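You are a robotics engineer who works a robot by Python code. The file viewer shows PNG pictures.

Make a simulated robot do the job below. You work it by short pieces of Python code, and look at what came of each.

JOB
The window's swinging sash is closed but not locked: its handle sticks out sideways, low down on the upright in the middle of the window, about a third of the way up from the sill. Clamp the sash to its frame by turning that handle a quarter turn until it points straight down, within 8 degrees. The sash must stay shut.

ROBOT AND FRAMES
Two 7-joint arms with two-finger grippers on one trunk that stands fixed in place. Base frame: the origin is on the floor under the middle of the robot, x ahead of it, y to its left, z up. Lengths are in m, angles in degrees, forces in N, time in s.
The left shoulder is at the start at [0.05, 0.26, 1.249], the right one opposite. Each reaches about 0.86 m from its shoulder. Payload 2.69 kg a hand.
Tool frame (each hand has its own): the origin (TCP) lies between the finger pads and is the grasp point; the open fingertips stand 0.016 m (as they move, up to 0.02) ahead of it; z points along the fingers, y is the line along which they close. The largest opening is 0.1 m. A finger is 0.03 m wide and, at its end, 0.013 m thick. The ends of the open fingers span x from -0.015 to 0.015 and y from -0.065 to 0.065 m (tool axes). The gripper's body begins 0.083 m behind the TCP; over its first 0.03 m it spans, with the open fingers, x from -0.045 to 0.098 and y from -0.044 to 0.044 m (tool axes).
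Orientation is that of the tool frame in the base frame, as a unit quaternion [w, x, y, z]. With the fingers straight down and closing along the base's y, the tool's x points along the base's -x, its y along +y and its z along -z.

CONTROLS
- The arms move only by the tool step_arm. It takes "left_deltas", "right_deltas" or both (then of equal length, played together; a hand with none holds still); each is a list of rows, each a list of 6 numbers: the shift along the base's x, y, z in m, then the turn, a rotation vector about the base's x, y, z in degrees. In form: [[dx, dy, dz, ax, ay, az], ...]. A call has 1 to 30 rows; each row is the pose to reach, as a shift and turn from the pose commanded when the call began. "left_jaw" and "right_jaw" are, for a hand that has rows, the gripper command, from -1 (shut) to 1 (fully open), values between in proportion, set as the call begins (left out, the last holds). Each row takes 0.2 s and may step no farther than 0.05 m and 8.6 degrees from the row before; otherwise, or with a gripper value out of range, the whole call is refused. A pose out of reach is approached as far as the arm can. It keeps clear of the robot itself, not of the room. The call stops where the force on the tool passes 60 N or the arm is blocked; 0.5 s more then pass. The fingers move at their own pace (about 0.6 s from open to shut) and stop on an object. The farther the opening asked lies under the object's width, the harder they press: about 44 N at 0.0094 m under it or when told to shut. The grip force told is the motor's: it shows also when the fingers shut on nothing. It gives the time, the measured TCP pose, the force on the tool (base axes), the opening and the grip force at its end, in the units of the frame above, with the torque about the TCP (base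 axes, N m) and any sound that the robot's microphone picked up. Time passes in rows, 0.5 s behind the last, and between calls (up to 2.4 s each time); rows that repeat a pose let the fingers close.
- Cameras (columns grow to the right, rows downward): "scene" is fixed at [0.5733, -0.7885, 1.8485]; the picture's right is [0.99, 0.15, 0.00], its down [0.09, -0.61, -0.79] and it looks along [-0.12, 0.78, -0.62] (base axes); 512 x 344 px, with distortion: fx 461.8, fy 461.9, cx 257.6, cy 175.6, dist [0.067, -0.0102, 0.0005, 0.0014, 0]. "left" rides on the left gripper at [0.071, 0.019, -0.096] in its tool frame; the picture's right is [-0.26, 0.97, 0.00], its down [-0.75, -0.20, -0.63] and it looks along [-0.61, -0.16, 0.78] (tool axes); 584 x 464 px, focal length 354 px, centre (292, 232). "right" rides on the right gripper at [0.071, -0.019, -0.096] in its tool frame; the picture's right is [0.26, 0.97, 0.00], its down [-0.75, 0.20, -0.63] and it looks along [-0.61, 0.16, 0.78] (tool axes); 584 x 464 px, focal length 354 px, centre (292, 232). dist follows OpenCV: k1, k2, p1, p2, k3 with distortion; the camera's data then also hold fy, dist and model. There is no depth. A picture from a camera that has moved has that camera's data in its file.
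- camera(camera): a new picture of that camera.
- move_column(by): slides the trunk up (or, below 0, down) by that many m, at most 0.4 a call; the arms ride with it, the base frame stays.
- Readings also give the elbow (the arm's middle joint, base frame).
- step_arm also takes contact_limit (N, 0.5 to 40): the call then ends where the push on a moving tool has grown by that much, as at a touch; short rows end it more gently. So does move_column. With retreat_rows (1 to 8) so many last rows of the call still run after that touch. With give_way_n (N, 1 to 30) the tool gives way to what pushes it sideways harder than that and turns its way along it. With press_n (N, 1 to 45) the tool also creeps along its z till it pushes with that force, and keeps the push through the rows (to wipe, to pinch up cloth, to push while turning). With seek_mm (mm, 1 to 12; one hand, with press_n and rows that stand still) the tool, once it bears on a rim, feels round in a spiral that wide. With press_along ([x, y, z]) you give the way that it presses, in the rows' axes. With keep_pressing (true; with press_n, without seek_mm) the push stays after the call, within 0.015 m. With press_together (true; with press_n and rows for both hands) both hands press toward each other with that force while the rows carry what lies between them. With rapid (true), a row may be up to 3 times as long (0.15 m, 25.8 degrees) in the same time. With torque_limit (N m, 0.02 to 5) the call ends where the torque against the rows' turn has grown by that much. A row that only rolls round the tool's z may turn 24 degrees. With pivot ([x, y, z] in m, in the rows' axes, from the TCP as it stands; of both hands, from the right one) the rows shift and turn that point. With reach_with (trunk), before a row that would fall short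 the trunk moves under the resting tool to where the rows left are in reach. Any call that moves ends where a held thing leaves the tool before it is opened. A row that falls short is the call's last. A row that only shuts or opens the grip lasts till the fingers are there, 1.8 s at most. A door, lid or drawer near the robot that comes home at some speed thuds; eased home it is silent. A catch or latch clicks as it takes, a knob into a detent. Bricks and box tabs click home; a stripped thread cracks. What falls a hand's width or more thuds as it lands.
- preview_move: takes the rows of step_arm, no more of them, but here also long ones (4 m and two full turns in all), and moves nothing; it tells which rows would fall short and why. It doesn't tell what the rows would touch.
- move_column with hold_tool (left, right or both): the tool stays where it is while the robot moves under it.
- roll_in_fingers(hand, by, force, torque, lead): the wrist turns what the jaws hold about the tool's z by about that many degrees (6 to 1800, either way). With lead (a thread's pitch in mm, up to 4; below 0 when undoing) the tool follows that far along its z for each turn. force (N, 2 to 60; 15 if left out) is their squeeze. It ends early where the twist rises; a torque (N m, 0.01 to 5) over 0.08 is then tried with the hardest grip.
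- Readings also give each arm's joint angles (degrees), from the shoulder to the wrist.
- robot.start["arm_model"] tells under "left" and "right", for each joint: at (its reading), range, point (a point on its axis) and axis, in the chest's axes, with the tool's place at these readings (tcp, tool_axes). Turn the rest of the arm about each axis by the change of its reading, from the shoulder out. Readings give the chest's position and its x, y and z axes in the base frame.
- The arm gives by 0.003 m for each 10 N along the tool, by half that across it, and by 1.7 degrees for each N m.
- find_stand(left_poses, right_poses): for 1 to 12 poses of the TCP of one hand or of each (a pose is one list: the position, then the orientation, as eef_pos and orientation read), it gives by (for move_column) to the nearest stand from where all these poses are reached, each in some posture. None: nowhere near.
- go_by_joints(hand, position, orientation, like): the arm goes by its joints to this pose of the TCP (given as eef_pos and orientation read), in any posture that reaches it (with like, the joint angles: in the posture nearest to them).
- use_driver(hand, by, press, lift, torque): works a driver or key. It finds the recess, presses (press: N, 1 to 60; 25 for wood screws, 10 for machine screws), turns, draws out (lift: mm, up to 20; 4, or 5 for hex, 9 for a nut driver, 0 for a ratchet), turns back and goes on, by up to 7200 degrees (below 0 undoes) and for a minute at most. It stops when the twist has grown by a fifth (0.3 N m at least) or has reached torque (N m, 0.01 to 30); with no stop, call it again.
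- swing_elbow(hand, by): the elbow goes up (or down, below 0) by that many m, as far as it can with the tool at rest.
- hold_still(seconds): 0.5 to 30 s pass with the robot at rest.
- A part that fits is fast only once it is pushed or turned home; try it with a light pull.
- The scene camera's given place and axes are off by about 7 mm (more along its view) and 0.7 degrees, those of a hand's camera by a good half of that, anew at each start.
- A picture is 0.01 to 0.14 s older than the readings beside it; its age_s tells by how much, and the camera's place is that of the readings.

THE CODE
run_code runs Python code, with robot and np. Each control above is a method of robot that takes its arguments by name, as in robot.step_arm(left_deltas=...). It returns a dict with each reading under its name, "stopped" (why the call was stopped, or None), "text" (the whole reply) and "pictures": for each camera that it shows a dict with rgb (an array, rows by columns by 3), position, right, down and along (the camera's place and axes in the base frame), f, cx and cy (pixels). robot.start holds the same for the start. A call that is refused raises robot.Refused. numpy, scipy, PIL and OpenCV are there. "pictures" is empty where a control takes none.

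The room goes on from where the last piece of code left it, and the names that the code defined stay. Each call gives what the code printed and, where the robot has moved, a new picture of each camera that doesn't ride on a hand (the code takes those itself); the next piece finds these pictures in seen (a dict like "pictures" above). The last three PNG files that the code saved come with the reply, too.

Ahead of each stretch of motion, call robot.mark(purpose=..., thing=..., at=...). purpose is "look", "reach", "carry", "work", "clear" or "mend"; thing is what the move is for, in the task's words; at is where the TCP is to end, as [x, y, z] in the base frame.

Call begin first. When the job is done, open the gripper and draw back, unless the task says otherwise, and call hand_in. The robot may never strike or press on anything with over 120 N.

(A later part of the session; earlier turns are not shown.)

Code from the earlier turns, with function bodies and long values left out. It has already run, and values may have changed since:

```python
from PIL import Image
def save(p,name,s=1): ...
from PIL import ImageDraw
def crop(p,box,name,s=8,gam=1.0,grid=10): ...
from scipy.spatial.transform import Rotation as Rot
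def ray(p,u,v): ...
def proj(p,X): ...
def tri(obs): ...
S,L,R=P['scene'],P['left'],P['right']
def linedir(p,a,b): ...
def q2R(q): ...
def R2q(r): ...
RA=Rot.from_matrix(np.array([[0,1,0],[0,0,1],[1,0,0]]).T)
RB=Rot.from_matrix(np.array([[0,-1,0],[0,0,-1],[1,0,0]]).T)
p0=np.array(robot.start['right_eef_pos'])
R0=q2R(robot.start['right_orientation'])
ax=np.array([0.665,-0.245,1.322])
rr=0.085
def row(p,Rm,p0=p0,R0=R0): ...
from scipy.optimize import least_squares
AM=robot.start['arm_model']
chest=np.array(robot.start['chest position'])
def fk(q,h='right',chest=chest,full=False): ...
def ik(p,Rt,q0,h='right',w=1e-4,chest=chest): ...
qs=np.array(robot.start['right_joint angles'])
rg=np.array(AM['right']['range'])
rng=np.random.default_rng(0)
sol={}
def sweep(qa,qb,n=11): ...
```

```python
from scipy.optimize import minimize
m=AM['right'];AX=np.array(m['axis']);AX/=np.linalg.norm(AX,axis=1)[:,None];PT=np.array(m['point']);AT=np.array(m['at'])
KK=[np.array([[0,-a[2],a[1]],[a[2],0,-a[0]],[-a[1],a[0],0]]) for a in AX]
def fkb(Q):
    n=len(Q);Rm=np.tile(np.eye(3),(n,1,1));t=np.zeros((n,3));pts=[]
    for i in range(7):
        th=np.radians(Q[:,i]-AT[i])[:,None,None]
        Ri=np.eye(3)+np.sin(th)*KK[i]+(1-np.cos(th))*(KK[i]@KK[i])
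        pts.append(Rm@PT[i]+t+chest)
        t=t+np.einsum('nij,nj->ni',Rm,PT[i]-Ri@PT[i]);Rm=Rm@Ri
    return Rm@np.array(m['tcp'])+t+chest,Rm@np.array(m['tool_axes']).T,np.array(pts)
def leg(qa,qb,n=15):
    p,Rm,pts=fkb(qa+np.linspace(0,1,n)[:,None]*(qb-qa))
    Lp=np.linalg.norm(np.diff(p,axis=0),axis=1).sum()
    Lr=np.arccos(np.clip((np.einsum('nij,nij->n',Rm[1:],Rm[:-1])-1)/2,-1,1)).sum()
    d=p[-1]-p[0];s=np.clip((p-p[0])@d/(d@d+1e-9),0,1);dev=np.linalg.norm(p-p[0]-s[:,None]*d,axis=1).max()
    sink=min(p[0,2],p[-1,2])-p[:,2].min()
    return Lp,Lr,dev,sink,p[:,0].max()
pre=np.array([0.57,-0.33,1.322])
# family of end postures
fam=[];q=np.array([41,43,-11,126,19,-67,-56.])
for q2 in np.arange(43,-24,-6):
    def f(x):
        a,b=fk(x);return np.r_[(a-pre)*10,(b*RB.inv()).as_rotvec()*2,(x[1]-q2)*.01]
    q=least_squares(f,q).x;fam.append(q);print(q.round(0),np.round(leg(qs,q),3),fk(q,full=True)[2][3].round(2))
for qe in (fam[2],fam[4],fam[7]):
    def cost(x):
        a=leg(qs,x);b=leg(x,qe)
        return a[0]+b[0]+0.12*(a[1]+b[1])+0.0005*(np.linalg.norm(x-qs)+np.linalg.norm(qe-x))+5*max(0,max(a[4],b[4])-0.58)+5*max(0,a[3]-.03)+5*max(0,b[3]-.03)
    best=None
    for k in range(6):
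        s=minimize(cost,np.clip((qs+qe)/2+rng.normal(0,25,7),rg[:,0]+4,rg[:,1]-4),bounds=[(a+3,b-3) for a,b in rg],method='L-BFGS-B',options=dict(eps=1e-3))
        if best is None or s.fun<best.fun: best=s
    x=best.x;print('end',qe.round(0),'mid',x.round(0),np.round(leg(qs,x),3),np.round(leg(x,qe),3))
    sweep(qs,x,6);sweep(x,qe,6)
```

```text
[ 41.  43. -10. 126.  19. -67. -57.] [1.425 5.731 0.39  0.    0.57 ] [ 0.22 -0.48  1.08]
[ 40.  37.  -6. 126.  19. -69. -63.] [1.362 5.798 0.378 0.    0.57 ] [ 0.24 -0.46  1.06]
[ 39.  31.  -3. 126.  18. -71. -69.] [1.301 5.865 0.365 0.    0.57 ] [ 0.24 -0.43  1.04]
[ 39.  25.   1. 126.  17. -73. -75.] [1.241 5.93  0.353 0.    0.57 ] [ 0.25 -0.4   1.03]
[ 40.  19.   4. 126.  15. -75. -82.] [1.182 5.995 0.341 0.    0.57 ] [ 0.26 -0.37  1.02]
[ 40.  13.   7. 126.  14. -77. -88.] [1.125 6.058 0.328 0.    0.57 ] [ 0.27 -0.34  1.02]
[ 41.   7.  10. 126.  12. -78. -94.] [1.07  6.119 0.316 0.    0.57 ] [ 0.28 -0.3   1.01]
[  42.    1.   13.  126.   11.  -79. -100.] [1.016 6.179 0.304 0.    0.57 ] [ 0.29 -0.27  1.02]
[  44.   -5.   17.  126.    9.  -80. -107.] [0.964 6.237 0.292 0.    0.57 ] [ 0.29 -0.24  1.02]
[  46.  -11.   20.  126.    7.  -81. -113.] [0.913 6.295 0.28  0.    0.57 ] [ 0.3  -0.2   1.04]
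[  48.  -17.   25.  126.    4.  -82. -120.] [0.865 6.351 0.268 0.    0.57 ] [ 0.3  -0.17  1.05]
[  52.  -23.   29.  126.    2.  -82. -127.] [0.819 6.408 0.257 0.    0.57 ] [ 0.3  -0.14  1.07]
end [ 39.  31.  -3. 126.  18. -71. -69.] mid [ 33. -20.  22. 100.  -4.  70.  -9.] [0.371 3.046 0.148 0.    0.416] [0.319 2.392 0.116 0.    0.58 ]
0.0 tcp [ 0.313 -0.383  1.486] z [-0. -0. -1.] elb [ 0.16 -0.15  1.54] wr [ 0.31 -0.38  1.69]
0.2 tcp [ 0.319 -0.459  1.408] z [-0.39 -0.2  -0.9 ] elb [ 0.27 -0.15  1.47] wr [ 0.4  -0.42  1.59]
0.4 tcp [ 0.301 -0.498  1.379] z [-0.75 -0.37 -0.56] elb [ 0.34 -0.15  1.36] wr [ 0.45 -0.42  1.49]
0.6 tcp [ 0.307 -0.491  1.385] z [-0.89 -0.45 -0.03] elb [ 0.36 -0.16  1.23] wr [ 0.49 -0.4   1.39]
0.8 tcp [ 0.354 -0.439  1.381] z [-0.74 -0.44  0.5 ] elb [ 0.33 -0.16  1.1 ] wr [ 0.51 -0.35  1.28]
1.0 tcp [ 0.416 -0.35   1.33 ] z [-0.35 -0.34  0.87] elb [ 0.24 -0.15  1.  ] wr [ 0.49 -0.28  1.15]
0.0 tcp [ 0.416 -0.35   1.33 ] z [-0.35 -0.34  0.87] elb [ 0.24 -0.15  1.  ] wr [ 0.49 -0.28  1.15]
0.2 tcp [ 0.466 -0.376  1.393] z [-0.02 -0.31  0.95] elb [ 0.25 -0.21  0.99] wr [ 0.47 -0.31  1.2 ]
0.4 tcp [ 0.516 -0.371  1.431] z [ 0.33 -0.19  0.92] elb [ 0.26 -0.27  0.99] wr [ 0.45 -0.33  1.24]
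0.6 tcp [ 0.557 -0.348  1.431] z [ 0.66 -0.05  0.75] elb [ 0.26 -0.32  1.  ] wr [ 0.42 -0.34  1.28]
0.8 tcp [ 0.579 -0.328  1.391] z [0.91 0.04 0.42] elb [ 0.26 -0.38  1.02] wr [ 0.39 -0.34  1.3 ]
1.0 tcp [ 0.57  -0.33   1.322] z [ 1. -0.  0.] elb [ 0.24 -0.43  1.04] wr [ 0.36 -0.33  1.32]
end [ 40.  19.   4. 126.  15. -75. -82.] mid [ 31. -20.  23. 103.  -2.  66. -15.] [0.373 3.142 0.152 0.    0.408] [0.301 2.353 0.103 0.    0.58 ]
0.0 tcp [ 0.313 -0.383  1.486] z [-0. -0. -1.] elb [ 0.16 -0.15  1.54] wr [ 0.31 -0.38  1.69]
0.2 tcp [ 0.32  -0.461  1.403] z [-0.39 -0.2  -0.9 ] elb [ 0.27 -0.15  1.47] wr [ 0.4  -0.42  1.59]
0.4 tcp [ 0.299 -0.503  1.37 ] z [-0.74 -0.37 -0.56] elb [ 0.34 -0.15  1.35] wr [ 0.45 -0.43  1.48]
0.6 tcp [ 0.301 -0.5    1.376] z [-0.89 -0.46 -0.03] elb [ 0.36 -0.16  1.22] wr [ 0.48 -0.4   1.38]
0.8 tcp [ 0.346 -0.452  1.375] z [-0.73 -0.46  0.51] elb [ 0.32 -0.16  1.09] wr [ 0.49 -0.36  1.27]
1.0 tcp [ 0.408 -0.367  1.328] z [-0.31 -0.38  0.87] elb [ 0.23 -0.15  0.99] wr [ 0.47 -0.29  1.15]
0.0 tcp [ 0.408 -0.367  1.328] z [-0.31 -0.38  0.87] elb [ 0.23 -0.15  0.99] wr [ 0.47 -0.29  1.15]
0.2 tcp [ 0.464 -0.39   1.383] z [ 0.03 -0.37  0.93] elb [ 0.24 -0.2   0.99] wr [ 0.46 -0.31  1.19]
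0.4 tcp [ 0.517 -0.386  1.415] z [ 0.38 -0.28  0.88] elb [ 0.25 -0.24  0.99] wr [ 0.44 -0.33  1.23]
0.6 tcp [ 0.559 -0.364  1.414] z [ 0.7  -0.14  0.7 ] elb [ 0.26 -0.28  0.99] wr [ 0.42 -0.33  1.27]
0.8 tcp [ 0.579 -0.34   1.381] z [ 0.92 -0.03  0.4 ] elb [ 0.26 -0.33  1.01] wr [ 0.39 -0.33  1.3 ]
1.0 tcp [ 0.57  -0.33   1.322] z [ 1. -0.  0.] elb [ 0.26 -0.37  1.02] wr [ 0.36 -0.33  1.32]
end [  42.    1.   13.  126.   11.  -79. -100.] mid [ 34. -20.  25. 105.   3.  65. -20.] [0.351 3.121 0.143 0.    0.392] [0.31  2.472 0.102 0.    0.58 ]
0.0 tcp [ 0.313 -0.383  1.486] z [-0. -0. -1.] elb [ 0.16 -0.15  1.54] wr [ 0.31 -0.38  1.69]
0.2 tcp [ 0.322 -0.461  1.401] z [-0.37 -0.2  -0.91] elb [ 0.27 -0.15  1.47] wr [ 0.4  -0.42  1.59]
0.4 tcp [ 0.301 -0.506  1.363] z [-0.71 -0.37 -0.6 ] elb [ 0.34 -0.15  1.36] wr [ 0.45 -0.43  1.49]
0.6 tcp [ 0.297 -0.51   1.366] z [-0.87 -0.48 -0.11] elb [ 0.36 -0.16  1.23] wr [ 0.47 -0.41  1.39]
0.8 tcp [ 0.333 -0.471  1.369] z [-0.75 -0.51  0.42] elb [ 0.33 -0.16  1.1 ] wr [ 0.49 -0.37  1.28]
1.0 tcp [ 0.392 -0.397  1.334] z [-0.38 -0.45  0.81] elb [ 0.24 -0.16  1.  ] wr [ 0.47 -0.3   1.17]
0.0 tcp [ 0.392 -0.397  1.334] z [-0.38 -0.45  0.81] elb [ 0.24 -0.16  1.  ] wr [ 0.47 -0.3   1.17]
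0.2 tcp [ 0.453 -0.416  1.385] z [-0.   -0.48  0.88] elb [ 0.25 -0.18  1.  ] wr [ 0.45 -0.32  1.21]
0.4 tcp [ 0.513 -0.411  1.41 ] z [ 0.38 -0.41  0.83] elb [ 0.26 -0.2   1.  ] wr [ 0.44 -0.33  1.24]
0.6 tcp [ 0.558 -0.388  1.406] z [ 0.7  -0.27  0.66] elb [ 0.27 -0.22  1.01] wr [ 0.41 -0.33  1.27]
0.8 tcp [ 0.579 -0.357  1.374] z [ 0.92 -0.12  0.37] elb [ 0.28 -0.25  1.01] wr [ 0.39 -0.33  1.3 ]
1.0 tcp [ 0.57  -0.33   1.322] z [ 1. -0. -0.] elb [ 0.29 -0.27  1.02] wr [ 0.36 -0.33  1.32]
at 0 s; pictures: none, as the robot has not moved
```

```python
def legy(qa,qb,n=15):
    p,Rm,pts=fkb(qa+np.linspace(0,1,n)[:,None]*(qb-qa));return p[:,1].min()
for wr in (0.25,0.45):
  for qe in (fam[2],fam[5]):
    def cost(x):
        a=leg(qs,x);b=leg(x,qe)
        return a[0]+b[0]+wr*(a[1]+b[1])+0.0005*(np.linalg.norm(x-qs)+np.linalg.norm(qe-x))+10*max(0,max(a[4],b[4])-0.59)+10*max(0,a[3]-.035)+10*max(0,b[3]-.035)+10*max(0,a[2]-.17)+10*max(0,b[2]-.17)
    best=None
    for k in range(10):
        s=minimize(cost,np.clip((qs+qe)/2+rng.normal(0,45,7),rg[:,0]+4,rg[:,1]-4),bounds=[(a+3,b-3) for a,b in rg],method='L-BFGS-B',options=dict(eps=1e-3))
        if best is None or s.fun<best.fun: best=s
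    x=best.x;print(wr,'end',qe.round(0),'mid',x.round(0),np.round(leg(qs,x),3),np.round(leg(x,qe),3))
    sweep(qs,x,5);sweep(x,qe,5)
print('flipped')
for RG,q0 in((RA,[46,55,-21,126,-160,63,-43]),(RA,[39,32,-3,126,-162,71,-68]),(RB,[40,40,-8,126,-161,68,120])):
    q,e=ik(pre,RG,np.array(q0,float));print(q.round(0),np.round(leg(qs,q),3))
```

```text
0.25 end [ 39.  31.  -3. 126.  18. -71. -69.] mid [ 34. -20.  21.  96.  -7.  79. -13.] [0.367 2.962 0.139 0.    0.414] [0.332 2.402 0.12  0.    0.582]
0.0 tcp [ 0.313 -0.383  1.486] z [-0. -0. -1.] elb [ 0.16 -0.15  1.54] wr [ 0.31 -0.38  1.69]
0.2 tcp [ 0.313 -0.466  1.402] z [-0.5  -0.23 -0.83] elb [ 0.29 -0.15  1.45] wr [ 0.42 -0.42  1.57]
0.5 tcp [ 0.301 -0.485  1.387] z [-0.87 -0.38 -0.31] elb [ 0.36 -0.15  1.3 ] wr [ 0.48 -0.41  1.45]
0.8 tcp [ 0.344 -0.433  1.387] z [-0.85 -0.38  0.36] elb [ 0.34 -0.16  1.13] wr [ 0.52 -0.35  1.31]
1.0 tcp [ 0.414 -0.32   1.324] z [-0.43 -0.26  0.86] elb [ 0.24 -0.15  1.  ] wr [ 0.5  -0.27  1.15]
0.0 tcp [ 0.414 -0.32   1.324] z [-0.43 -0.26  0.86] elb [ 0.24 -0.15  1.  ] wr [ 0.5  -0.27  1.15]
0.2 tcp [ 0.477 -0.361  1.405] z [-0.   -0.24  0.97] elb [ 0.26 -0.22  0.99] wr [ 0.48 -0.31  1.21]
0.5 tcp [ 0.538 -0.356  1.439] z [ 0.46 -0.11  0.88] elb [ 0.26 -0.3   1.  ] wr [ 0.44 -0.33  1.26]
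0.8 tcp [ 0.578 -0.332  1.408] z [0.84 0.03 0.54] elb [ 0.26 -0.36  1.01] wr [ 0.4  -0.34  1.3 ]
1.0 tcp [ 0.57  -0.33   1.322] z [ 1. -0.  0.] elb [ 0.24 -0.43  1.04] wr [ 0.36 -0.33  1.32]
0.25 end [ 40.  13.   7. 126.  14. -77. -88.] mid [ 34. -20.  21.  97.  -2.  76. -20.] [0.356 3.034 0.14  0.    0.412] [0.311 2.435 0.107 0.    0.584]
0.0 tcp [ 0.313 -0.383  1.486] z [-0. -0. -1.] elb [ 0.16 -0.15  1.54] wr [ 0.31 -0.38  1.69]
0.2 tcp [ 0.316 -0.468  1.399] z [-0.48 -0.23 -0.84] elb [ 0.29 -0.15  1.45] wr [ 0.42 -0.42  1.57]
0.5 tcp [ 0.303 -0.492  1.379] z [-0.85 -0.4  -0.34] elb [ 0.36 -0.15  1.3 ] wr [ 0.48 -0.41  1.45]
0.8 tcp [ 0.342 -0.447  1.379] z [-0.84 -0.44  0.33] elb [ 0.34 -0.16  1.13] wr [ 0.51 -0.36  1.31]
1.0 tcp [ 0.412 -0.342  1.322] z [-0.42 -0.35  0.84] elb [ 0.24 -0.15  1.  ] wr [ 0.5  -0.27  1.15]
0.0 tcp [ 0.412 -0.342  1.322] z [-0.42 -0.35  0.84] elb [ 0.24 -0.15  1.  ] wr [ 0.5  -0.27  1.15]
0.2 tcp [ 0.483 -0.38   1.393] z [ 0.04 -0.36  0.93] elb [ 0.25 -0.2   1.  ] wr [ 0.47 -0.31  1.2 ]
0.5 tcp [ 0.547 -0.376  1.42 ] z [ 0.51 -0.25  0.82] elb [ 0.26 -0.25  1.  ] wr [ 0.44 -0.33  1.25]
0.8 tcp [ 0.583 -0.35   1.393] z [ 0.86 -0.09  0.5 ] elb [ 0.27 -0.29  1.  ] wr [ 0.41 -0.33  1.29]
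1.0 tcp [ 0.57  -0.33   1.322] z [ 1. -0.  0.] elb [ 0.27 -0.34  1.02] wr [ 0.36 -0.33  1.32]
0.45 end [ 39.  31.  -3. 126.  18. -71. -69.] mid [ 22.  29.   7.  86.   9. 112. -39.] [0.461 2.427 0.168 0.    0.346] [0.408 2.337 0.104 0.    0.587]
0.0 tcp [ 0.313 -0.383  1.486] z [-0. -0. -1.] elb [ 0.16 -0.15  1.54] wr [ 0.31 -0.38  1.69]
0.2 tcp [ 0.29  -0.5    1.375] z [-0.51  0.05 -0.86] elb [ 0.31 -0.22  1.44] wr [ 0.39 -0.51  1.55]
0.5 tcp [ 0.241 -0.535  1.351] z [-0.9   0.11 -0.42] elb [ 0.38 -0.29  1.27] wr [ 0.43 -0.56  1.44]
0.8 tcp [ 0.277 -0.49   1.349] z [-0.96  0.21  0.18] elb [ 0.32 -0.36  1.09] wr [ 0.47 -0.53  1.31]
1.0 tcp [ 0.346 -0.401  1.233] z [-0.64  0.35  0.69] elb [ 0.18 -0.42  0.99] wr [ 0.48 -0.47  1.09]
0.0 tcp [ 0.346 -0.401  1.233] z [-0.64  0.35  0.69] elb [ 0.18 -0.42  0.99] wr [ 0.48 -0.47  1.09]
0.2 tcp [ 0.44 -0.38  1.36] z [-0.15  0.28  0.95] elb [ 0.2  -0.42  1.  ] wr [ 0.47 -0.44  1.16]
0.5 tcp [ 0.531 -0.36   1.413] z [0.4  0.19 0.89] elb [ 0.21 -0.42  1.01] wr [ 0.45 -0.4   1.23]
0.8 tcp [ 0.584 -0.34   1.393] z [0.84 0.12 0.54] elb [ 0.23 -0.43  1.03] wr [ 0.41 -0.36  1.28]
1.0 tcp [ 0.57  -0.33   1.322] z [ 1. -0.  0.] elb [ 0.24 -0.43  1.04] wr [ 0.36 -0.33  1.32]
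0.45 end [ 40.  13.   7. 126.  14. -77. -88.] mid [ 26.  25.   7.  85.  13. 112. -41.] [0.434 2.441 0.159 0.    0.353] [0.412 2.454 0.113 0.    0.589]
0.0 tcp [ 0.313 -0.383  1.486] z [-0. -0. -1.] elb [ 0.16 -0.15  1.54] wr [ 0.31 -0.38  1.69]
0.2 tcp [ 0.296 -0.496  1.38 ] z [-0.48  0.03 -0.88] elb [ 0.31 -0.21  1.45] wr [ 0.39 -0.5   1.56]
0.5 tcp [ 0.252 -0.533  1.353] z [-0.88  0.06 -0.47] elb [ 0.38 -0.28  1.28] wr [ 0.43 -0.55  1.45]
0.8 tcp [ 0.285 -0.494  1.349] z [-0.98  0.12  0.14] elb [ 0.33 -0.34  1.1 ] wr [ 0.49 -0.52  1.32]
1.0 tcp [ 0.353 -0.408  1.241] z [-0.68  0.23  0.69] elb [ 0.2  -0.4   0.99] wr [ 0.49 -0.46  1.1 ]
0.0 tcp [ 0.353 -0.408  1.241] z [-0.68  0.23  0.69] elb [ 0.2  -0.4   0.99] wr [ 0.49 -0.46  1.1 ]
0.2 tcp [ 0.445 -0.395  1.367] z [-0.18  0.11  0.98] elb [ 0.22 -0.39  0.99] wr [ 0.48 -0.42  1.17]
0.5 tcp [ 0.536 -0.381  1.418] z [0.39 0.01 0.92] elb [ 0.24 -0.37  1.  ] wr [ 0.46 -0.38  1.23]
0.8 tcp [ 0.587 -0.357  1.395] z [ 0.83 -0.02  0.55] elb [ 0.25 -0.35  1.01] wr [ 0.42 -0.35  1.28]
1.0 tcp [ 0.57  -0.33   1.322] z [ 1. -0.  0.] elb [ 0.27 -0.34  1.02] wr [ 0.36 -0.33  1.32]
flipped
[  46.   55.  -21.  126. -160.   63.  -43.] [1.176 5.656 0.285 0.    0.57 ]
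[  39.   32.   -3.  126. -162.   71.  -68.] [1.018 5.702 0.23  0.    0.57 ]
[  40.   40.   -8.  126. -161.   68.  120.] [1.063 5.095 0.247 0.    0.57 ]
at 0 s; pictures: none, as the robot has not moved
```

```python
def best_margin(p,Rt,q0,dz):
    Rm=Rt.as_matrix()
    def con(x):
        a,b,_=fkb(x[None,:7]);E=b[0]@Rm.T
        return np.r_[(a[0]+[0,0,dz]-p)*100,Rot.from_matrix(E).as_rotvec()*30]
    s=minimize(lambda x:-x[7],np.r_[q0,0],constraints=[dict(type='eq',fun=con),dict(type='ineq',fun=lambda x:np.r_[x[:7]-rg[:,0]-x[7],rg[:,1]-x[:7]-x[7],x[0]-110,x[2]-90])],method='SLSQP',options=dict(maxiter=60,ftol=1e-3))
    return s.x[:7],s.x[7]
for dz in(0,-0.15,-0.3):
  for al,be in((0,0),(15,0),(25,0),(15,15),(25,15),(25,-15)):
    RG=Rot.from_euler('y',al,degrees=True)*Rot.from_euler('z',be,degrees=True)*RB
    q=np.array([156,-19,146,93,136,35,-21.]);o=[]
    for a in(0,45,90):
        T=Rot.from_euler('x',a,degrees=True)
        q,mg=best_margin(ax+T.apply([0,-rr,0]),T*RG,q,dz);o.append(round(mg,1))
    print(dz,al,be,o,q.round(0))
```

```text
0 0 0 [np.float64(0.5), np.float64(-8.5), np.float64(-19.1)] [140. -21. 166. 109. 183.  56.  23.]
0 15 0 [np.float64(1.1), np.float64(1.9), np.float64(-2.9)] [132. -26. 150. 107. 164.  69.  46.]
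0 25 0 [np.float64(2.0), np.float64(4.9), np.float64(1.1)] [129. -22. 146. 103. 154.  78.  50.]
0 15 15 [np.float64(6.8), np.float64(5.8), np.float64(-10.5)] [128. -18. 157. 104. 174.  83.  32.]
0 25 15 [np.float64(7.5), np.float64(8.6), np.float64(-2.9)] [123. -19. 150. 101. 167.  90.  42.]
0 25 -15 [np.float64(-2.8), np.float64(1.3), np.float64(1.1)] [135. -22. 146. 101. 136.  65.  59.]
-0.15 0 0 [np.float64(2.4), np.float64(-1.2), np.float64(-7.6)] [153. -31. 155. 104. 163.  38.  51.]
-0.15 15 0 [np.float64(4.0), np.float64(3.5), np.float64(-1.9)] [149. -25. 149. 102. 146.  55.  61.]
-0.15 25 0 [np.float64(5.7), np.float64(6.7), np.float64(1.9)] [146. -21. 145.  98. 139.  66.  65.]
-0.15 15 15 [np.float64(9.3), np.float64(6.7), np.float64(-2.7)] [144. -25. 150. 103. 167.  69.  49.]
-0.15 25 15 [np.float64(10.8), np.float64(9.7), np.float64(1.3)] [140. -22. 146. 100. 158.  78.  55.]
-0.15 25 -15 [np.float64(1.4), np.float64(4.1), np.float64(2.7)] [149. -20. 144.  92. 116.  58.  81.]
-0.3 0 0 [np.float64(7.5), np.float64(2.7), np.float64(-3.4)] [161. -26. 150.  86. 124.  24.  87.]
-0.3 15 0 [np.float64(11.4), np.float64(7.9), np.float64(1.5)] [158. -21. 145.  84. 122.  44.  87.]
-0.3 25 0 [np.float64(16.6), np.float64(12.0), np.float64(5.1)] [154. -18. 142.  80. 120.  57.  88.]
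-0.3 15 15 [np.float64(17.0), np.float64(10.0), np.float64(0.1)] [155. -23. 147.  90. 150.  52.  64.]
-0.3 25 15 [np.float64(22.5), np.float64(13.8), np.float64(3.6)] [152. -19. 143.  87. 144.  63.  71.]
-0.3 25 -15 [np.float64(12.2), np.float64(11.3), np.float64(7.3)] [154. -16. 140.  69.  95.  58. 109.]
at 0 s; pictures: none, as the robot has not moved
```

```python
from scipy.interpolate import CubicSpline
def plan(qe,wr,wq=0.002,K=5,init=None,mg=8):
    ts=np.linspace(0,1,K+2);tt=np.linspace(0,1,41)
    B=CubicSpline(ts,np.eye(K+2),bc_type='natural')(tt)
    ramp=np.clip(tt/0.25,0,1)[:,None]
    def path(x): return B@np.vstack([qs,x.reshape(K,7),qe])
    def res(x):
        Q=path(x);p,Rm,pts=fkb(Q)
        dp=np.diff(p,axis=0).ravel();dR=np.diff(Rm,axis=0).ravel()/np.sqrt(2)
        mm=-0.6+ramp*mg
        lim=np.maximum(0,rg[:,0]+mm-Q)+np.maximum(0,Q-rg[:,1]+mm)
        return np.r_[dp,wr*dR,wq*np.diff(Q,axis=0).ravel(),0.01*lim.ravel(),3*np.maximum(0,p[:,0]-p[-1,0]),3*np.maximum(0,pts[5][:,0]-0.52)]
    if init is None:
        mid=np.array([22,29,7,86,9,100,-39.])
        init=np.array([np.interp(ts[1:-1],[0,.5,1],[qs[i],mid[i],qe[i]]) for i in range(7)]).T.ravel()
    s=least_squares(res,init,max_nfev=200);return path(s.x)
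def stats(Q):
    p,Rm,pts=fkb(Q);Lp=np.linalg.norm(np.diff(p,axis=0),axis=1);Lr=np.degrees(np.arccos(np.clip((np.einsum('nij,nij->n',Rm[1:],Rm[:-1])-1)/2,-1,1)))
    return p,Rm,pts,Lp,Lr
plans={}
for wr in(0.2,0.5):
    Q=plan(fam[2],wr);plans[wr]=Q;p,Rm,pts,Lp,Lr=stats(Q);print(wr,Lp.sum(),Lr.sum())
    for i in range(0,41,4): print(Q[i].round(0),p[i].round(2),Rm[i][:,2].round(2),'wr',pts[5][i].round(2),'el',pts[3][i].round(2))
    rows=[row(p[i],Rot.from_matrix(Rm[i])) for i in range(2,41,2)]
    rows.append(row([0.665,-0.33,1.322],RB))
    for a in(30,60,90):
        T=Rot.from_euler('x',a,degrees=True);rows.append(row(ax+T.apply([0,-rr,0]),T*RB))
    rows.append(row(ax+T.apply([0,-rr,0])-[0.1,0,0],T*RB))
    print(robot.preview_move(right_deltas=rows)['text'])
```

```text
0.2 0.46204099303975266 283.9345760477694
[160. -24. 108.  78.  29. 115. 121.] [ 0.31 -0.38  1.49] [-0. -0. -1.] wr [ 0.31 -0.38  1.69] el [ 0.16 -0.15  1.54]
[139. -21.  92.  76.  15. 112.  97.] [ 0.3  -0.45  1.45] [-0.46 -0.18 -0.87] wr [ 0.39 -0.42  1.63] el [ 0.26 -0.16  1.49]
[115. -17.  74.  77.   4. 110.  74.] [ 0.29 -0.48  1.44] [-0.85 -0.21 -0.49] wr [ 0.46 -0.43  1.54] el [ 0.34 -0.18  1.39]
[ 90. -13.  57.  80.  -4. 105.  52.] [ 0.3  -0.46  1.43] [-0.99 -0.11  0.01] wr [ 0.51 -0.44  1.43] el [ 0.38 -0.2   1.26]
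[68. -4. 41. 84. -9. 97. 31.] [ 0.33 -0.44  1.43] [-0.89  0.07  0.46] wr [ 0.51 -0.45  1.33] el [ 0.36 -0.25  1.14]
[ 49.   8.  29.  90. -11.  83.  11.] [ 0.37 -0.42  1.42] [-0.58  0.24  0.78] wr [ 0.49 -0.47  1.26] el [ 0.31 -0.31  1.05]
[33. 20. 19. 99. -9. 60. -7.] [ 0.42 -0.4   1.41] [-0.16  0.32  0.93] wr [ 0.45 -0.46  1.22] el [ 0.23 -0.38  1.  ]
[ 22.  29.  11. 111.  -2.  32. -24.] [ 0.47 -0.37  1.4 ] [0.28 0.3  0.91] wr [ 0.41 -0.43  1.21] el [ 0.18 -0.43  0.99]
[ 19.  35.   7. 121.   7.  -1. -41.] [ 0.51 -0.35  1.38] [0.65 0.21 0.73] wr [ 0.38 -0.39  1.23] el [ 0.16 -0.45  1.  ]
[ 26.  35.   2. 126.  14. -36. -56.] [ 0.55 -0.34  1.35] [0.91 0.1  0.4 ] wr [ 0.36 -0.36  1.27] el [ 0.19 -0.45  1.02]
[ 39.  31.  -3. 126.  18. -71. -69.] [ 0.57 -0.33  1.32] [ 1.  0. -0.] wr [ 0.36 -0.33  1.32] el [ 0.24 -0.43  1.04]
right hand would fall short: row 14 (row 14: joint 6 at its end (1 is at the shoulder); short by 0.022 m and 293.0 degrees; another posture of the arm reaches the last pose; with reach_with the robot looks for a place from which the rows are in reach)
0.5 0.7989172431762239 246.30999381534133
[160. -24. 108.  78.  29. 115. 121.] [ 0.31 -0.38  1.49] [-0. -0. -1.] wr [ 0.31 -0.38  1.69] el [ 0.16 -0.15  1.54]
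[144. -21.  89.  95.  16. 112. 101.] [ 0.22 -0.44  1.4 ] [-0.34  0.13 -0.93] wr [ 0.29 -0.47  1.59] el [ 0.23 -0.16  1.5 ]
[122. -13.  71. 108.   5. 110.  78.] [ 0.13 -0.44  1.36] [-0.59  0.37 -0.72] wr [ 0.25 -0.51  1.51] el [ 0.32 -0.21  1.43]
[ 94.   1.  54. 115.  -4. 108.  52.] [ 0.1  -0.4   1.37] [-0.7   0.6  -0.39] wr [ 0.25 -0.52  1.45] el [ 0.38 -0.28  1.28]
[ 66.  14.  44. 115. -15. 106.  26.] [ 0.15 -0.37  1.39] [-0.62  0.78 -0.03] wr [ 0.28 -0.53  1.39] el [ 0.34 -0.35  1.13]
[ 40.  28.  38. 114. -23.  95.   1.] [ 0.23 -0.35  1.38] [-0.37  0.89  0.25] wr [ 0.31 -0.53  1.33] el [ 0.24 -0.43  1.04]
[ 17.  44.  28. 117. -21.  68. -20.] [ 0.32 -0.33  1.38] [-0.02  0.88  0.47] wr [ 0.33 -0.51  1.29] el [ 0.13 -0.5   1.03]
[  6.  56.  16. 122.  -7.  34. -38.] [ 0.41 -0.3   1.37] [0.35 0.73 0.59] wr [ 0.34 -0.45  1.25] el [ 0.09 -0.54  1.07]
[ 11.  57.   5. 128.  11.   1. -53.] [ 0.48 -0.3   1.35] [0.68 0.5  0.54] wr [ 0.34 -0.4   1.24] el [ 0.1  -0.54  1.08]
[ 24.  48.  -1. 129.  19. -34. -63.] [ 0.54 -0.32  1.33] [0.92 0.23 0.32] wr [ 0.35 -0.36  1.27] el [ 0.16 -0.5   1.05]
[ 39.  31.  -3. 126.  18. -71. -69.] [ 0.57 -0.33  1.32] [ 1.  0. -0.] wr [ 0.36 -0.33  1.32] el [ 0.24 -0.43  1.04]
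right hand would fall short: row 15, 16, 17, 18, 19, 20, 21, 22, 23, 24, 25 (row 15: joint 6 at its end (1 is at the shoulder); short by 0.026 m and 245.0 degrees; another posture of the arm reaches the last pose; with reach_with the robot looks for a place from which the rows are in reach)
at 0 s; pictures: scene
```

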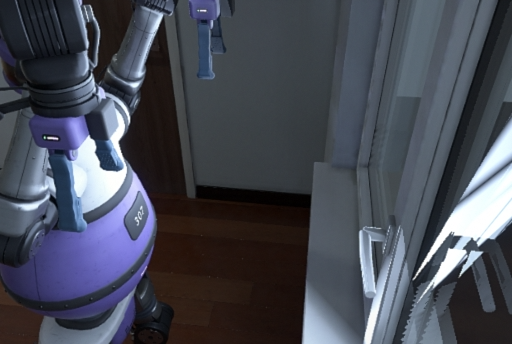

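```python
def unwrap(rows):
    out=[];prev=np.zeros(3)
    for r in rows:
        v=np.array(r[3:]);n=np.linalg.norm(v)
        c=[v] if n<1e-6 else [v,v-360*v/n]
        v=min(c,key=lambda u:np.linalg.norm(u-prev));prev=v;out.append(list(r[:3])+list(map(float,v)))
    return out
plans[0.3]=plan(fam[2],0.3)
for wr in(0.2,0.3,0.5):
    Q=plans[wr];p,Rm,pts,Lp,Lr=stats(Q);print(wr,Lp.sum(),Lr.sum())
    if wr==0.3:
        for i in range(0,41,4): print(Q[i].round(0),p[i].round(2),Rm[i][:,2].round(2),'wr',pts[5][i].round(2),'el',pts[3][i].round(2))
    rows=[row(p[i],Rot.from_matrix(Rm[i])) for i in range(2,41,2)]
    u=np.array(unwrap(rows));print('rotvec len',np.linalg.norm(np.diff(np.vstack([np.zeros(3),u[:,3:]]),axis=0),axis=1).sum())
    rows.append(row([0.665,-0.33,1.322],RB))
    for a in(15,30,45,60,75,90):
        T=Rot.from_euler('x',a,degrees=True);rows.append(row(ax+T.apply([0,-rr,0]),T*RB))
    rows.append(row(ax+T.apply([0,-rr,0])-[0.1,0,0],T*RB))
    print(robot.preview_move(right_deltas=unwrap(rows))['text'])
```

```text
0.2 0.46204099303975266 283.9345760477694
rotvec len 346.0228571615807
right hand would fall short: row 16, 17, 18, 19, 20, 21, 22, 23, 24, 25, 26, 27, 28 (row 16: the arm would meet the robot's body; short by 0.016 m and 10.0 degrees; another posture of the arm reaches the last pose; with reach_with the robot looks for a place from which the rows are in reach)
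0.3 0.5865604331821654 264.88348217864245
[160. -24. 108.  78.  29. 115. 121.] [ 0.31 -0.38  1.49] [-0. -0. -1.] wr [ 0.31 -0.38  1.69] el [ 0.16 -0.15  1.54]
[141. -21.  91.  85.  14. 112.  98.] [ 0.26 -0.45  1.43] [-0.44 -0.05 -0.9 ] wr [ 0.35 -0.44  1.61] el [ 0.25 -0.16  1.49]
[118. -16.  74.  91.   3. 110.  76.] [ 0.22 -0.47  1.41] [-0.81  0.04 -0.59] wr [ 0.38 -0.48  1.53] el [ 0.33 -0.19  1.41]
[ 91.  -9.  57.  95.  -5. 107.  53.] [ 0.21 -0.45  1.41] [-0.97  0.2  -0.15] wr [ 0.41 -0.49  1.44] el [ 0.38 -0.22  1.27]
[ 67.   2.  43.  96. -11. 103.  30.] [ 0.25 -0.42  1.41] [-0.88  0.4   0.26] wr [ 0.43 -0.5   1.36] el [ 0.36 -0.29  1.13]
[ 46.  17.  31.  98. -15.  92.   7.] [ 0.3 -0.4  1.4] [-0.6   0.57  0.56] wr [ 0.43 -0.52  1.29] el [ 0.29 -0.37  1.04]
[ 28.  31.  21. 104. -13.  69. -12.] [ 0.37 -0.38  1.4 ] [-0.18  0.62  0.76] wr [ 0.41 -0.5   1.24] el [ 0.2  -0.44  1.01]
[ 16.  42.  12. 114.  -3.  38. -30.] [ 0.44 -0.35  1.39] [0.25 0.53 0.81] wr [ 0.38 -0.46  1.22] el [ 0.14 -0.48  1.02]
[ 15.  46.   6. 123.   9.   4. -46.] [ 0.49 -0.33  1.37] [0.63 0.37 0.68] wr [ 0.36 -0.4   1.23] el [ 0.13 -0.5   1.03]
[ 24.  41.   1. 127.  16. -33. -59.] [ 0.54 -0.33  1.34] [0.91 0.17 0.39] wr [ 0.36 -0.36  1.26] el [ 0.17 -0.48  1.03]
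[ 39.  31.  -3. 126.  18. -71. -69.] [ 0.57 -0.33  1.32] [ 1.  0. -0.] wr [ 0.36 -0.33  1.32] el [ 0.24 -0.43  1.04]
rotvec len 300.46354679606145
right hand would fall short: row 22, 23, 24, 25, 26, 27, 28 (row 22: joint 5 at its end (1 is at the shoulder); short by 0.01 m and 11.0 degrees; another posture of the arm reaches the last pose; with reach_with the robot looks for a place from which the rows are in reach)
0.5 0.7989172431762239 246.30999381534133
rotvec len 256.6745561367845
right hand would fall short: row 22, 23, 24, 25, 26, 27, 28 (row 22: joint 5 at its end (1 is at the shoulder); short by 0.011 m and 12.0 degrees; another posture of the arm reaches the last pose; with reach_with the robot looks for a place from which the rows are in reach)
at 0 s; pictures: scene
```

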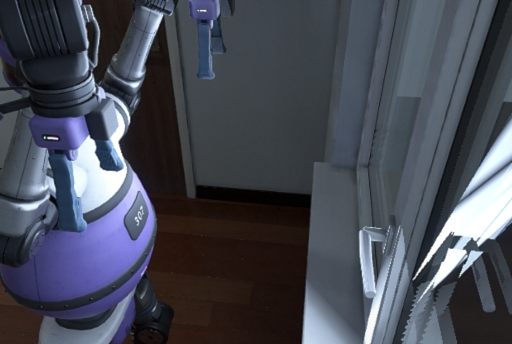

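```python
Q=plans[0.3];cs=CubicSpline(np.arange(41),Q);tt=np.linspace(0,23,400);Qf=cs(tt)
p,Rm,pts,Lp,Lr=stats(Qf)
allrows=np.array(unwrap([row(p[i]+(p0-p[0])*(1-i/399),Rot.from_matrix(Rm[i])) for i in range(400)]))
s=np.r_[0,np.cumsum(np.maximum(np.linalg.norm(np.diff(allrows[:,3:],axis=0),axis=1)/8.2,Lp/0.045))]
n=int(np.ceil(s[-1]+0.5));w=np.r_[0.5,np.ones(n-1)];sk=np.cumsum(w)/w.sum()*s[-1]
rows=np.array([np.interp(sk,s,allrows[:,j]) for j in range(6)]).T.tolist()
pv=robot.preview_move(right_deltas=rows)['text'];print(n,pv)
print('leg2',np.round(leg(Qf[-1],fam[2]),3))
def show(r): print({k:v for k,v in r.items() if k!='pictures' and k!='text' and not k.startswith('left')})
if 'fall short' not in pv:
    robot.mark(purpose='reach',thing='window handle',at=pre.tolist())
    r=robot.step_arm(right_deltas=rows,right_jaw=0.3);show(r)
    qn=np.array(r['right_joint angles']);lg=leg(qn,fam[2]);print(np.round(lg,3));sweep(qn,fam[2],6)
    if r['stopped'] is None and lg[4]<0.605 and lg[2]<0.15:
        r=robot.go_by_joints(hand='right',position=pre.tolist(),orientation=R2q(RB),like=fam[2].tolist());show(r)
        R1=robot.camera(camera='right')['pictures']['right'];save(R1,'r1.png',2)
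```

```text
20 every row is in reach
leg2 [0.389 2.212 0.132 0.    0.574]
{'stopped': None, 'time': 4.5, 'right_eef_pos': [0.3525, -0.3807, 1.3985], 'right_orientation': [0.85, -0.245, -0.28, -0.374], 'right_wrist_force': [-0.9, -0.2, 0.2], 'right_torque': [0.01, -0.04, 0.0], 'right_opening': 0.0648, 'right_gripper_force': 0.0, 'right_joint angles': [63.7, -8.7, 61.2, 102.1, -55.4, 105.0, 32.2], 'right_elbow': [0.3477, -0.2261, 1.1131], "right joints allow a turn about the tool's z of": [230.0, -210.0], 'trunk travel left (down, up)': [-0.307, 0.015], 'chest position': [-0.0003, -0.0004, 1.2483], 'chest axes': [[1.0, 0.0, 0.0], [0.0, 1.0, 0.0001], [0.0, -0.0001, 1.0]]}
[0.627 2.928 0.191 0.    0.57 ]
0.0 tcp [ 0.352 -0.382  1.399] z [-0.29  0.62  0.72] elb [ 0.35 -0.23  1.11] wr [ 0.41 -0.51  1.25]
0.2 tcp [ 0.306 -0.443  1.481] z [-0.39  0.3   0.87] elb [ 0.34 -0.27  1.09] wr [ 0.39 -0.51  1.3 ]
0.4 tcp [ 0.315 -0.485  1.538] z [-0.27 -0.04  0.96] elb [ 0.32 -0.31  1.07] wr [ 0.37 -0.48  1.34]
0.6 tcp [ 0.399 -0.479  1.556] z [ 0.16 -0.23  0.96] elb [ 0.3  -0.35  1.05] wr [ 0.37 -0.43  1.36]
0.8 tcp [ 0.515 -0.414  1.49 ] z [ 0.72 -0.16  0.67] elb [ 0.27 -0.39  1.05] wr [ 0.37 -0.38  1.35]
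1.0 tcp [ 0.57  -0.33   1.322] z [ 1. -0.  0.] elb [ 0.24 -0.43  1.04] wr [ 0.36 -0.33  1.32]
at 4 s; pictures: scene
```

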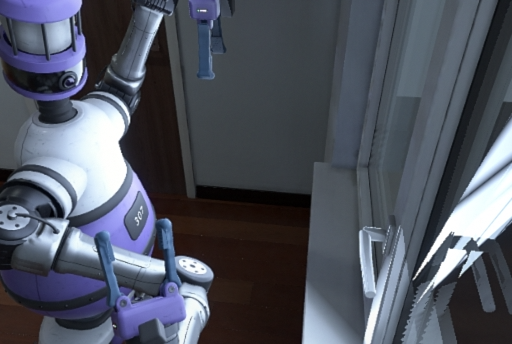

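```python
for px in(0.57,0.595):
  q=np.array([53,62,-32,126,20,-60,-34.])
  for q2 in (62,55,45,35,25,15,5):
    def f(x):
        a,b=fk(x);return np.r_[(a-[px,-0.33,1.322])*10,(b*RB.inv()).as_rotvec()*2,(x[1]-q2)*.01]
    q=least_squares(f,q).x;print(px,q.round(0),np.round(leg(qn,q,31),3))
# joint leg to a via posture, then a straight tool move
def cost(x):
    a=leg(qn,x);pp,RR=fk(x)
    return a[0]+np.linalg.norm(pp-pre)+0.2*(a[1]+(RR*RB.inv()).magnitude())+0.0003*np.linalg.norm(x-fam[2])+10*max(0,a[4]-0.57)
b=[(a+10,c-10) for a,c in rg];b[5]=(-100,-25)
x=minimize(cost,fam[2]+[0,0,0,0,0,40,0],bounds=b,method='L-BFGS-B',options=dict(eps=1e-3)).x
print(x.round(0),np.round(leg(qn,x),3),fk(x)[0],np.degrees((fk(x)[1]*RB.inv()).magnitude()));sweep(qn,x,5)
```

```text
0.57 [ 53.  62. -31. 126.  20. -60. -35.] [0.743 2.536 0.232 0.    0.57 ]
0.57 [ 46.  55. -21. 126.  20. -63. -43.] [0.701 2.615 0.214 0.    0.57 ]
0.57 [ 42.  45. -12. 126.  19. -67. -55.] [0.663 2.744 0.201 0.    0.57 ]
0.57 [ 40.  35.  -5. 126.  18. -70. -65.] [0.637 2.878 0.193 0.    0.57 ]
0.57 [ 39.  25.   1. 126.  17. -73. -75.] [0.617 3.013 0.189 0.    0.57 ]
0.57 [ 40.  15.   6. 126.  15. -76. -86.] [0.601 3.149 0.188 0.    0.57 ]
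0.57 [ 41.   5.  11. 126.  12. -78. -96.] [0.589 3.287 0.188 0.    0.57 ]
0.595 [ 60.  62. -40. 121.  19. -57. -32.] [0.78  2.516 0.248 0.    0.595]
0.595 [ 51.  55. -27. 121.  19. -60. -42.] [0.724 2.587 0.224 0.    0.595]
0.595 [ 45.  45. -16. 121.  19. -64. -54.] [0.678 2.713 0.207 0.    0.595]
0.595 [ 42.  35.  -8. 121.  18. -67. -65.] [0.648 2.848 0.199 0.    0.595]
0.595 [ 41.  25.  -2. 121.  16. -70. -75.] [0.626 2.984 0.195 0.    0.595]
0.595 [ 42.  15.   4. 121.  14. -73. -86.] [0.609 3.122 0.193 0.    0.595]
0.595 [ 43.   5.  10. 121.  11. -75. -96.] [0.597 3.262 0.193 0.    0.595]
[ -5.  60.  10. 133. -67. -25.  35.] [0.267 1.239 0.088 0.    0.463] [ 0.4634 -0.3592  1.3334] 41.44806368619458
0.0 tcp [ 0.352 -0.382  1.399] z [-0.29  0.62  0.72] elb [ 0.35 -0.23  1.11] wr [ 0.41 -0.51  1.25]
0.2 tcp [ 0.367 -0.429  1.439] z [0.11 0.53 0.84] elb [ 0.29 -0.32  1.03] wr [ 0.35 -0.54  1.27]
0.5 tcp [ 0.406 -0.429  1.451] z [0.42 0.4  0.81] elb [ 0.21 -0.41  1.  ] wr [ 0.32 -0.51  1.28]
0.8 tcp [ 0.448 -0.398  1.415] z [0.62 0.28 0.73] elb [ 0.12 -0.49  1.02] wr [ 0.32 -0.45  1.26]
1.0 tcp [ 0.463 -0.359  1.333] z [0.75 0.17 0.64] elb [ 0.05 -0.55  1.08] wr [ 0.31 -0.39  1.2 ]
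at 4 s; pictures: none, as the robot has not moved
```

```python
b[5]=(-100,-35);b[4]=(-45,40);b[0]=(5,100)
x=minimize(cost,np.array([8,55,5,130,-40,-36,10.]),bounds=b,method='L-BFGS-B',options=dict(eps=1e-3)).x
print(x.round(0),np.round(leg(qn,x),3));pv_,Rv_=fk(x);print(pv_)
def line_rows(r,p1,R1_,dp=0.03,da=7.5,nmin=3):
    pa=np.array(r['right_eef_pos']);Ra=q2R(r['right_orientation'])
    d=np.array(row(p1,R1_,pa,Ra));n=max(nmin,int(np.ceil(max(np.linalg.norm(d[:3])/dp,np.linalg.norm(d[3:])/da)))+1)
    w=np.ones(n);w[0]=w[-1]=.5;s=np.cumsum(w)/w.sum()
    return (s[:,None]*d).tolist()
robot.mark(purpose='reach',thing='window handle',at=[0.59,-0.33,1.322])
r=robot.go_by_joints(hand='right',position=pv_.tolist(),orientation=R2q(Rv_),like=x.tolist());show(r)
pre=np.array([0.59,-0.33,1.322])
rows=line_rows(r,pre,RB);pa=np.array(r['right_eef_pos']);Ra=q2R(r['right_orientation'])
more=[row([0.665,-0.33,1.322],RB,pa,Ra)]
for a in(15,30,45,60,75,90,95):
    T=Rot.from_euler('x',a,degrees=True);more.append(row(ax+T.apply([0,-rr,0]),T*RB,pa,Ra))
more.append(row(ax+T.apply([0,-rr,0])-[0.1,0,0],T*RB,pa,Ra))
pv=robot.preview_move(right_deltas=rows+more)['text'];print(pv)
if 'fall short' not in pv and r['stopped'] is None:
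    r=robot.step_arm(right_deltas=rows);show(r)
    R1=robot.camera(camera='right')['pictures']['right'];save(R1,'r1.png',2)
```

```text
[  5.  60.   1. 134. -45. -35.  11.] [0.346 1.415 0.102 0.    0.486]
[ 0.486  -0.3603  1.3305]
{'stopped': None, 'time': 8.6, 'right_eef_pos': [0.4863, -0.359, 1.3293], 'right_orientation': [0.664, -0.322, 0.332, -0.587], 'right_wrist_force': [0.5, 0.1, -0.1], 'right_torque': [0.01, -0.02, 0.02], 'right_opening': 0.0648, 'right_gripper_force': 0.0, 'right_joint angles': [16.2, 81.7, -20.3, 134.0, -52.2, -51.8, 32.7], 'right_elbow': [0.083, -0.5857, 1.2017], 'trunk travel left (down, up)': [-0.307, 0.015], 'chest position': [-0.0003, -0.0002, 1.2477], 'chest axes': [[1.0, 0.0, 0.0], [0.0, 1.0, -0.0001], [0.0, 0.0001, 1.0]]}
every row is in reach
{'stopped': None, 'time': 10.3, 'right_eef_pos': [0.5897, -0.331, 1.3212], 'right_orientation': [-0.498, 0.502, -0.499, 0.501], 'right_wrist_force': [-0.6, 1.2, 0.2], 'right_torque': [0.01, 0.01, -0.04], 'right_opening': 0.0648, 'right_gripper_force': 0.2, 'right_joint angles': [60.1, 63.5, -40.1, 122.1, 19.2, -57.4, -31.8], 'right_elbow': [0.1977, -0.5479, 1.1825], "right joints allow a turn about the tool's z of": [250.0, -160.0], 'trunk travel left (down, up)': [-0.307, 0.015], 'chest position': [-0.0003, -0.0002, 1.2477], 'chest axes': [[1.0, 0.0, 0.0], [0.0, 1.0, 0.0], [0.0, 0.0, 1.0]]}
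at 10 s; pictures: scene, r1.png
```

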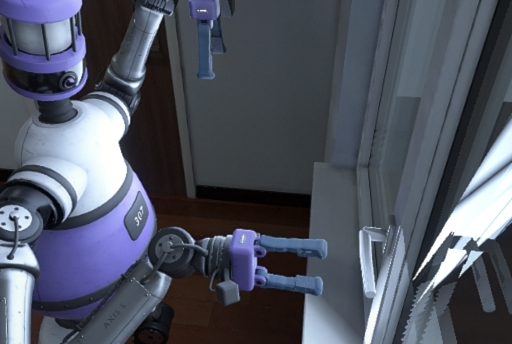

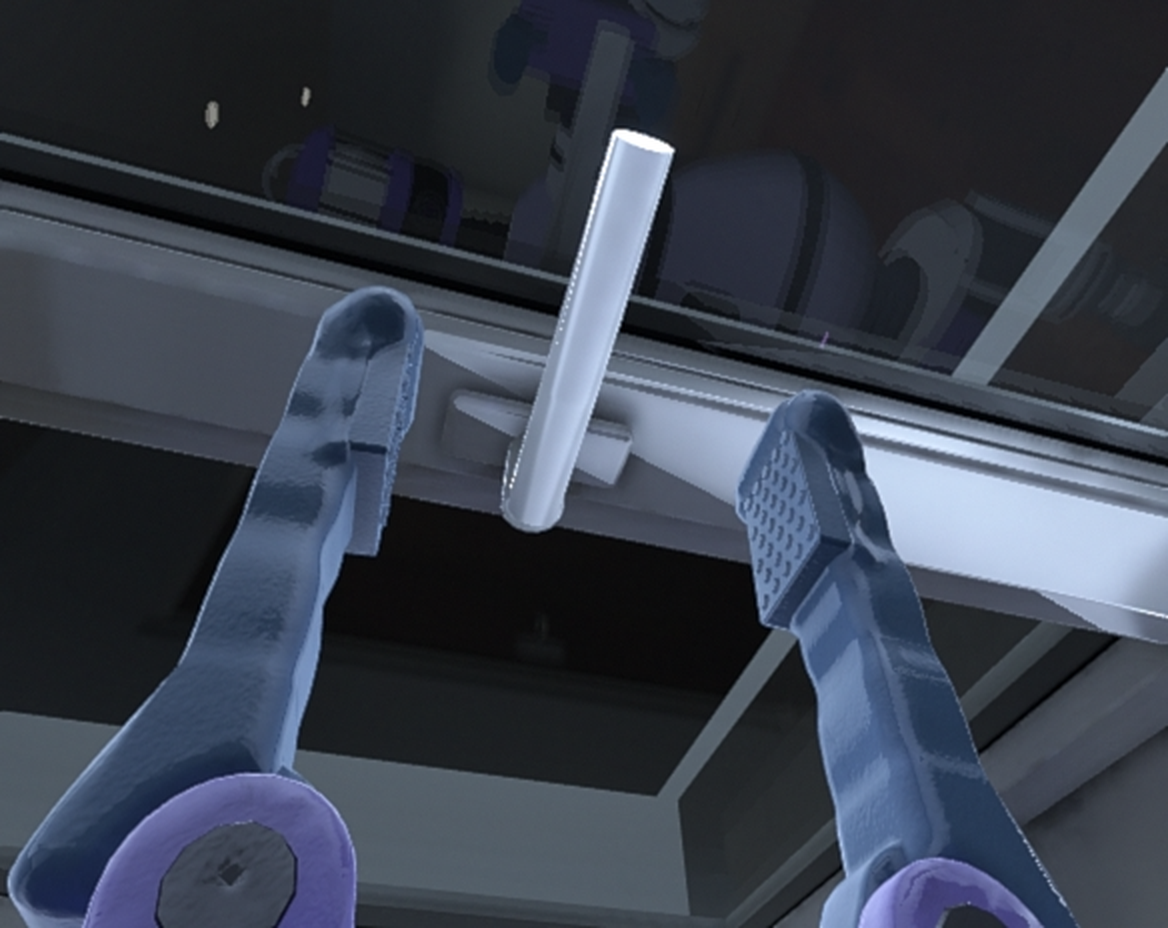

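```python
print({k:v for k,v in R1.items() if k!='rgb'})
print('tip',tri([(S,369.7,294),(R,236.7,357.3),(L,82,366),(R1,321,70)]), tri([(R,236.7,357.3),(R1,321,70)]))
def onx(p,u,v,x):
    o,d=ray(p,u,v);return o+d*(x-o[0])/d[0]
for nm,uv,xx in(('tip',(321,70),.665),('rose1',(227,197),.697),('rose2',(315,218),.697),('rose3',(307,243),.697),('rose4',(221,227),.697),('end',(266,264),.66)):
    print(nm,onx(R1,*uv,xx))
def overlay(p,box,name,segs,s=5):
    crop(p,box,name,s,0.8,20);im=Image.open(name);d=ImageDraw.Draw(im)
    for sg in segs:
        pts=[tuple((proj(p,X)-box[:2]+.5)*s) for X in sg];d.line(pts,fill='red')
    im.save(name)
th=np.linspace(0,2*np.pi,30)
def circ(c,r): return [np.array(c)+[0,r*np.cos(t),r*np.sin(t)] for t in th]
segs=[[ax,ax+[0,-.119,0]],[ax,ax+[.032,0,0]],circ(ax,.011),circ(ax+[.032,0,0],.011)]
overlay(R1,(200,50,360,280),'a.png',segs,5)
```

```text
{'position': array([ 0.4936, -0.4013,  1.3425]), 'right': array([-0.004 , -0.2632, -0.9648]), 'down': array([-0.6306,  0.7494, -0.2018]), 'along': array([ 0.7761,  0.6076, -0.1689]), 'f': 354.4, 'cx': 292.0, 'cy': 232.0, 'age_s': 0.019}
tip (array([ 0.6667, -0.363 ,  1.3205]), [0.0017, 0.004, 0.0005, 0.0035]) (array([ 0.6794, -0.3612,  1.3161]), [0.0024, 0.0024])
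tip [ 0.665  -0.3621  1.3174]
rose1 [ 0.697  -0.2603  1.3493]
rose2 [ 0.697  -0.2588  1.2857]
rose3 [ 0.697  -0.2346  1.2844]
rose4 [ 0.697  -0.2331  1.3495]
end [ 0.66   -0.2407  1.3156]
at 10 s; pictures: a.png
```

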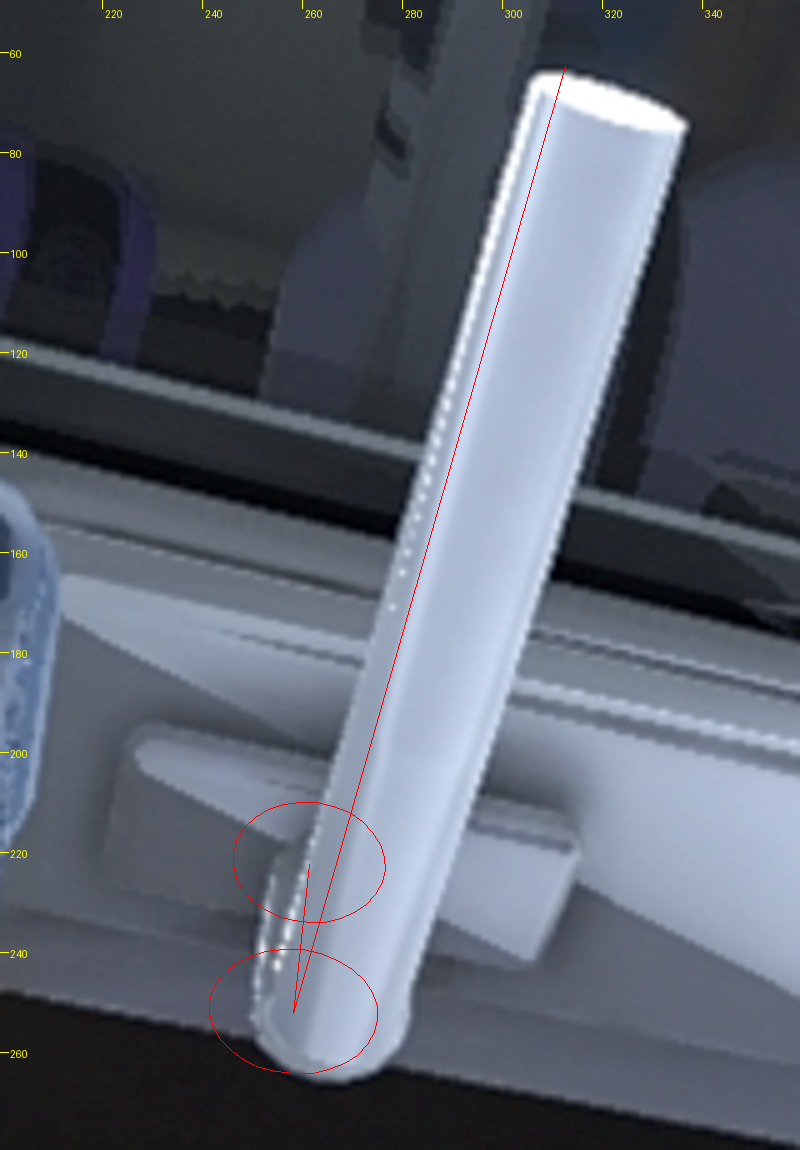

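```python
S1=seen['scene'];pt=np.array(r['right_eef_pos']);Rt=q2R(r['right_orientation'])
def fsegs(pt,Rt,op):
    o=[]
    for sgn in(1,-1):
        y=sgn*op/2
        o.append([pt+Rt.apply(v) for v in([0,y,-.03],[0,y,0.018],[0,y+sgn*.013,.018])])
        o.append([pt+Rt.apply(v) for v in([-.015,y,0],[.015,y,0])])
    return o
overlay(R1,(140,120,460,330),'a.png',fsegs(pt,Rt,.0648),4)
overlay(S1,(240,210,400,310),'b.png',fsegs(pt,Rt,.0648)+segs,7)
```

```text
at 10 s; pictures: a.png, b.png
```

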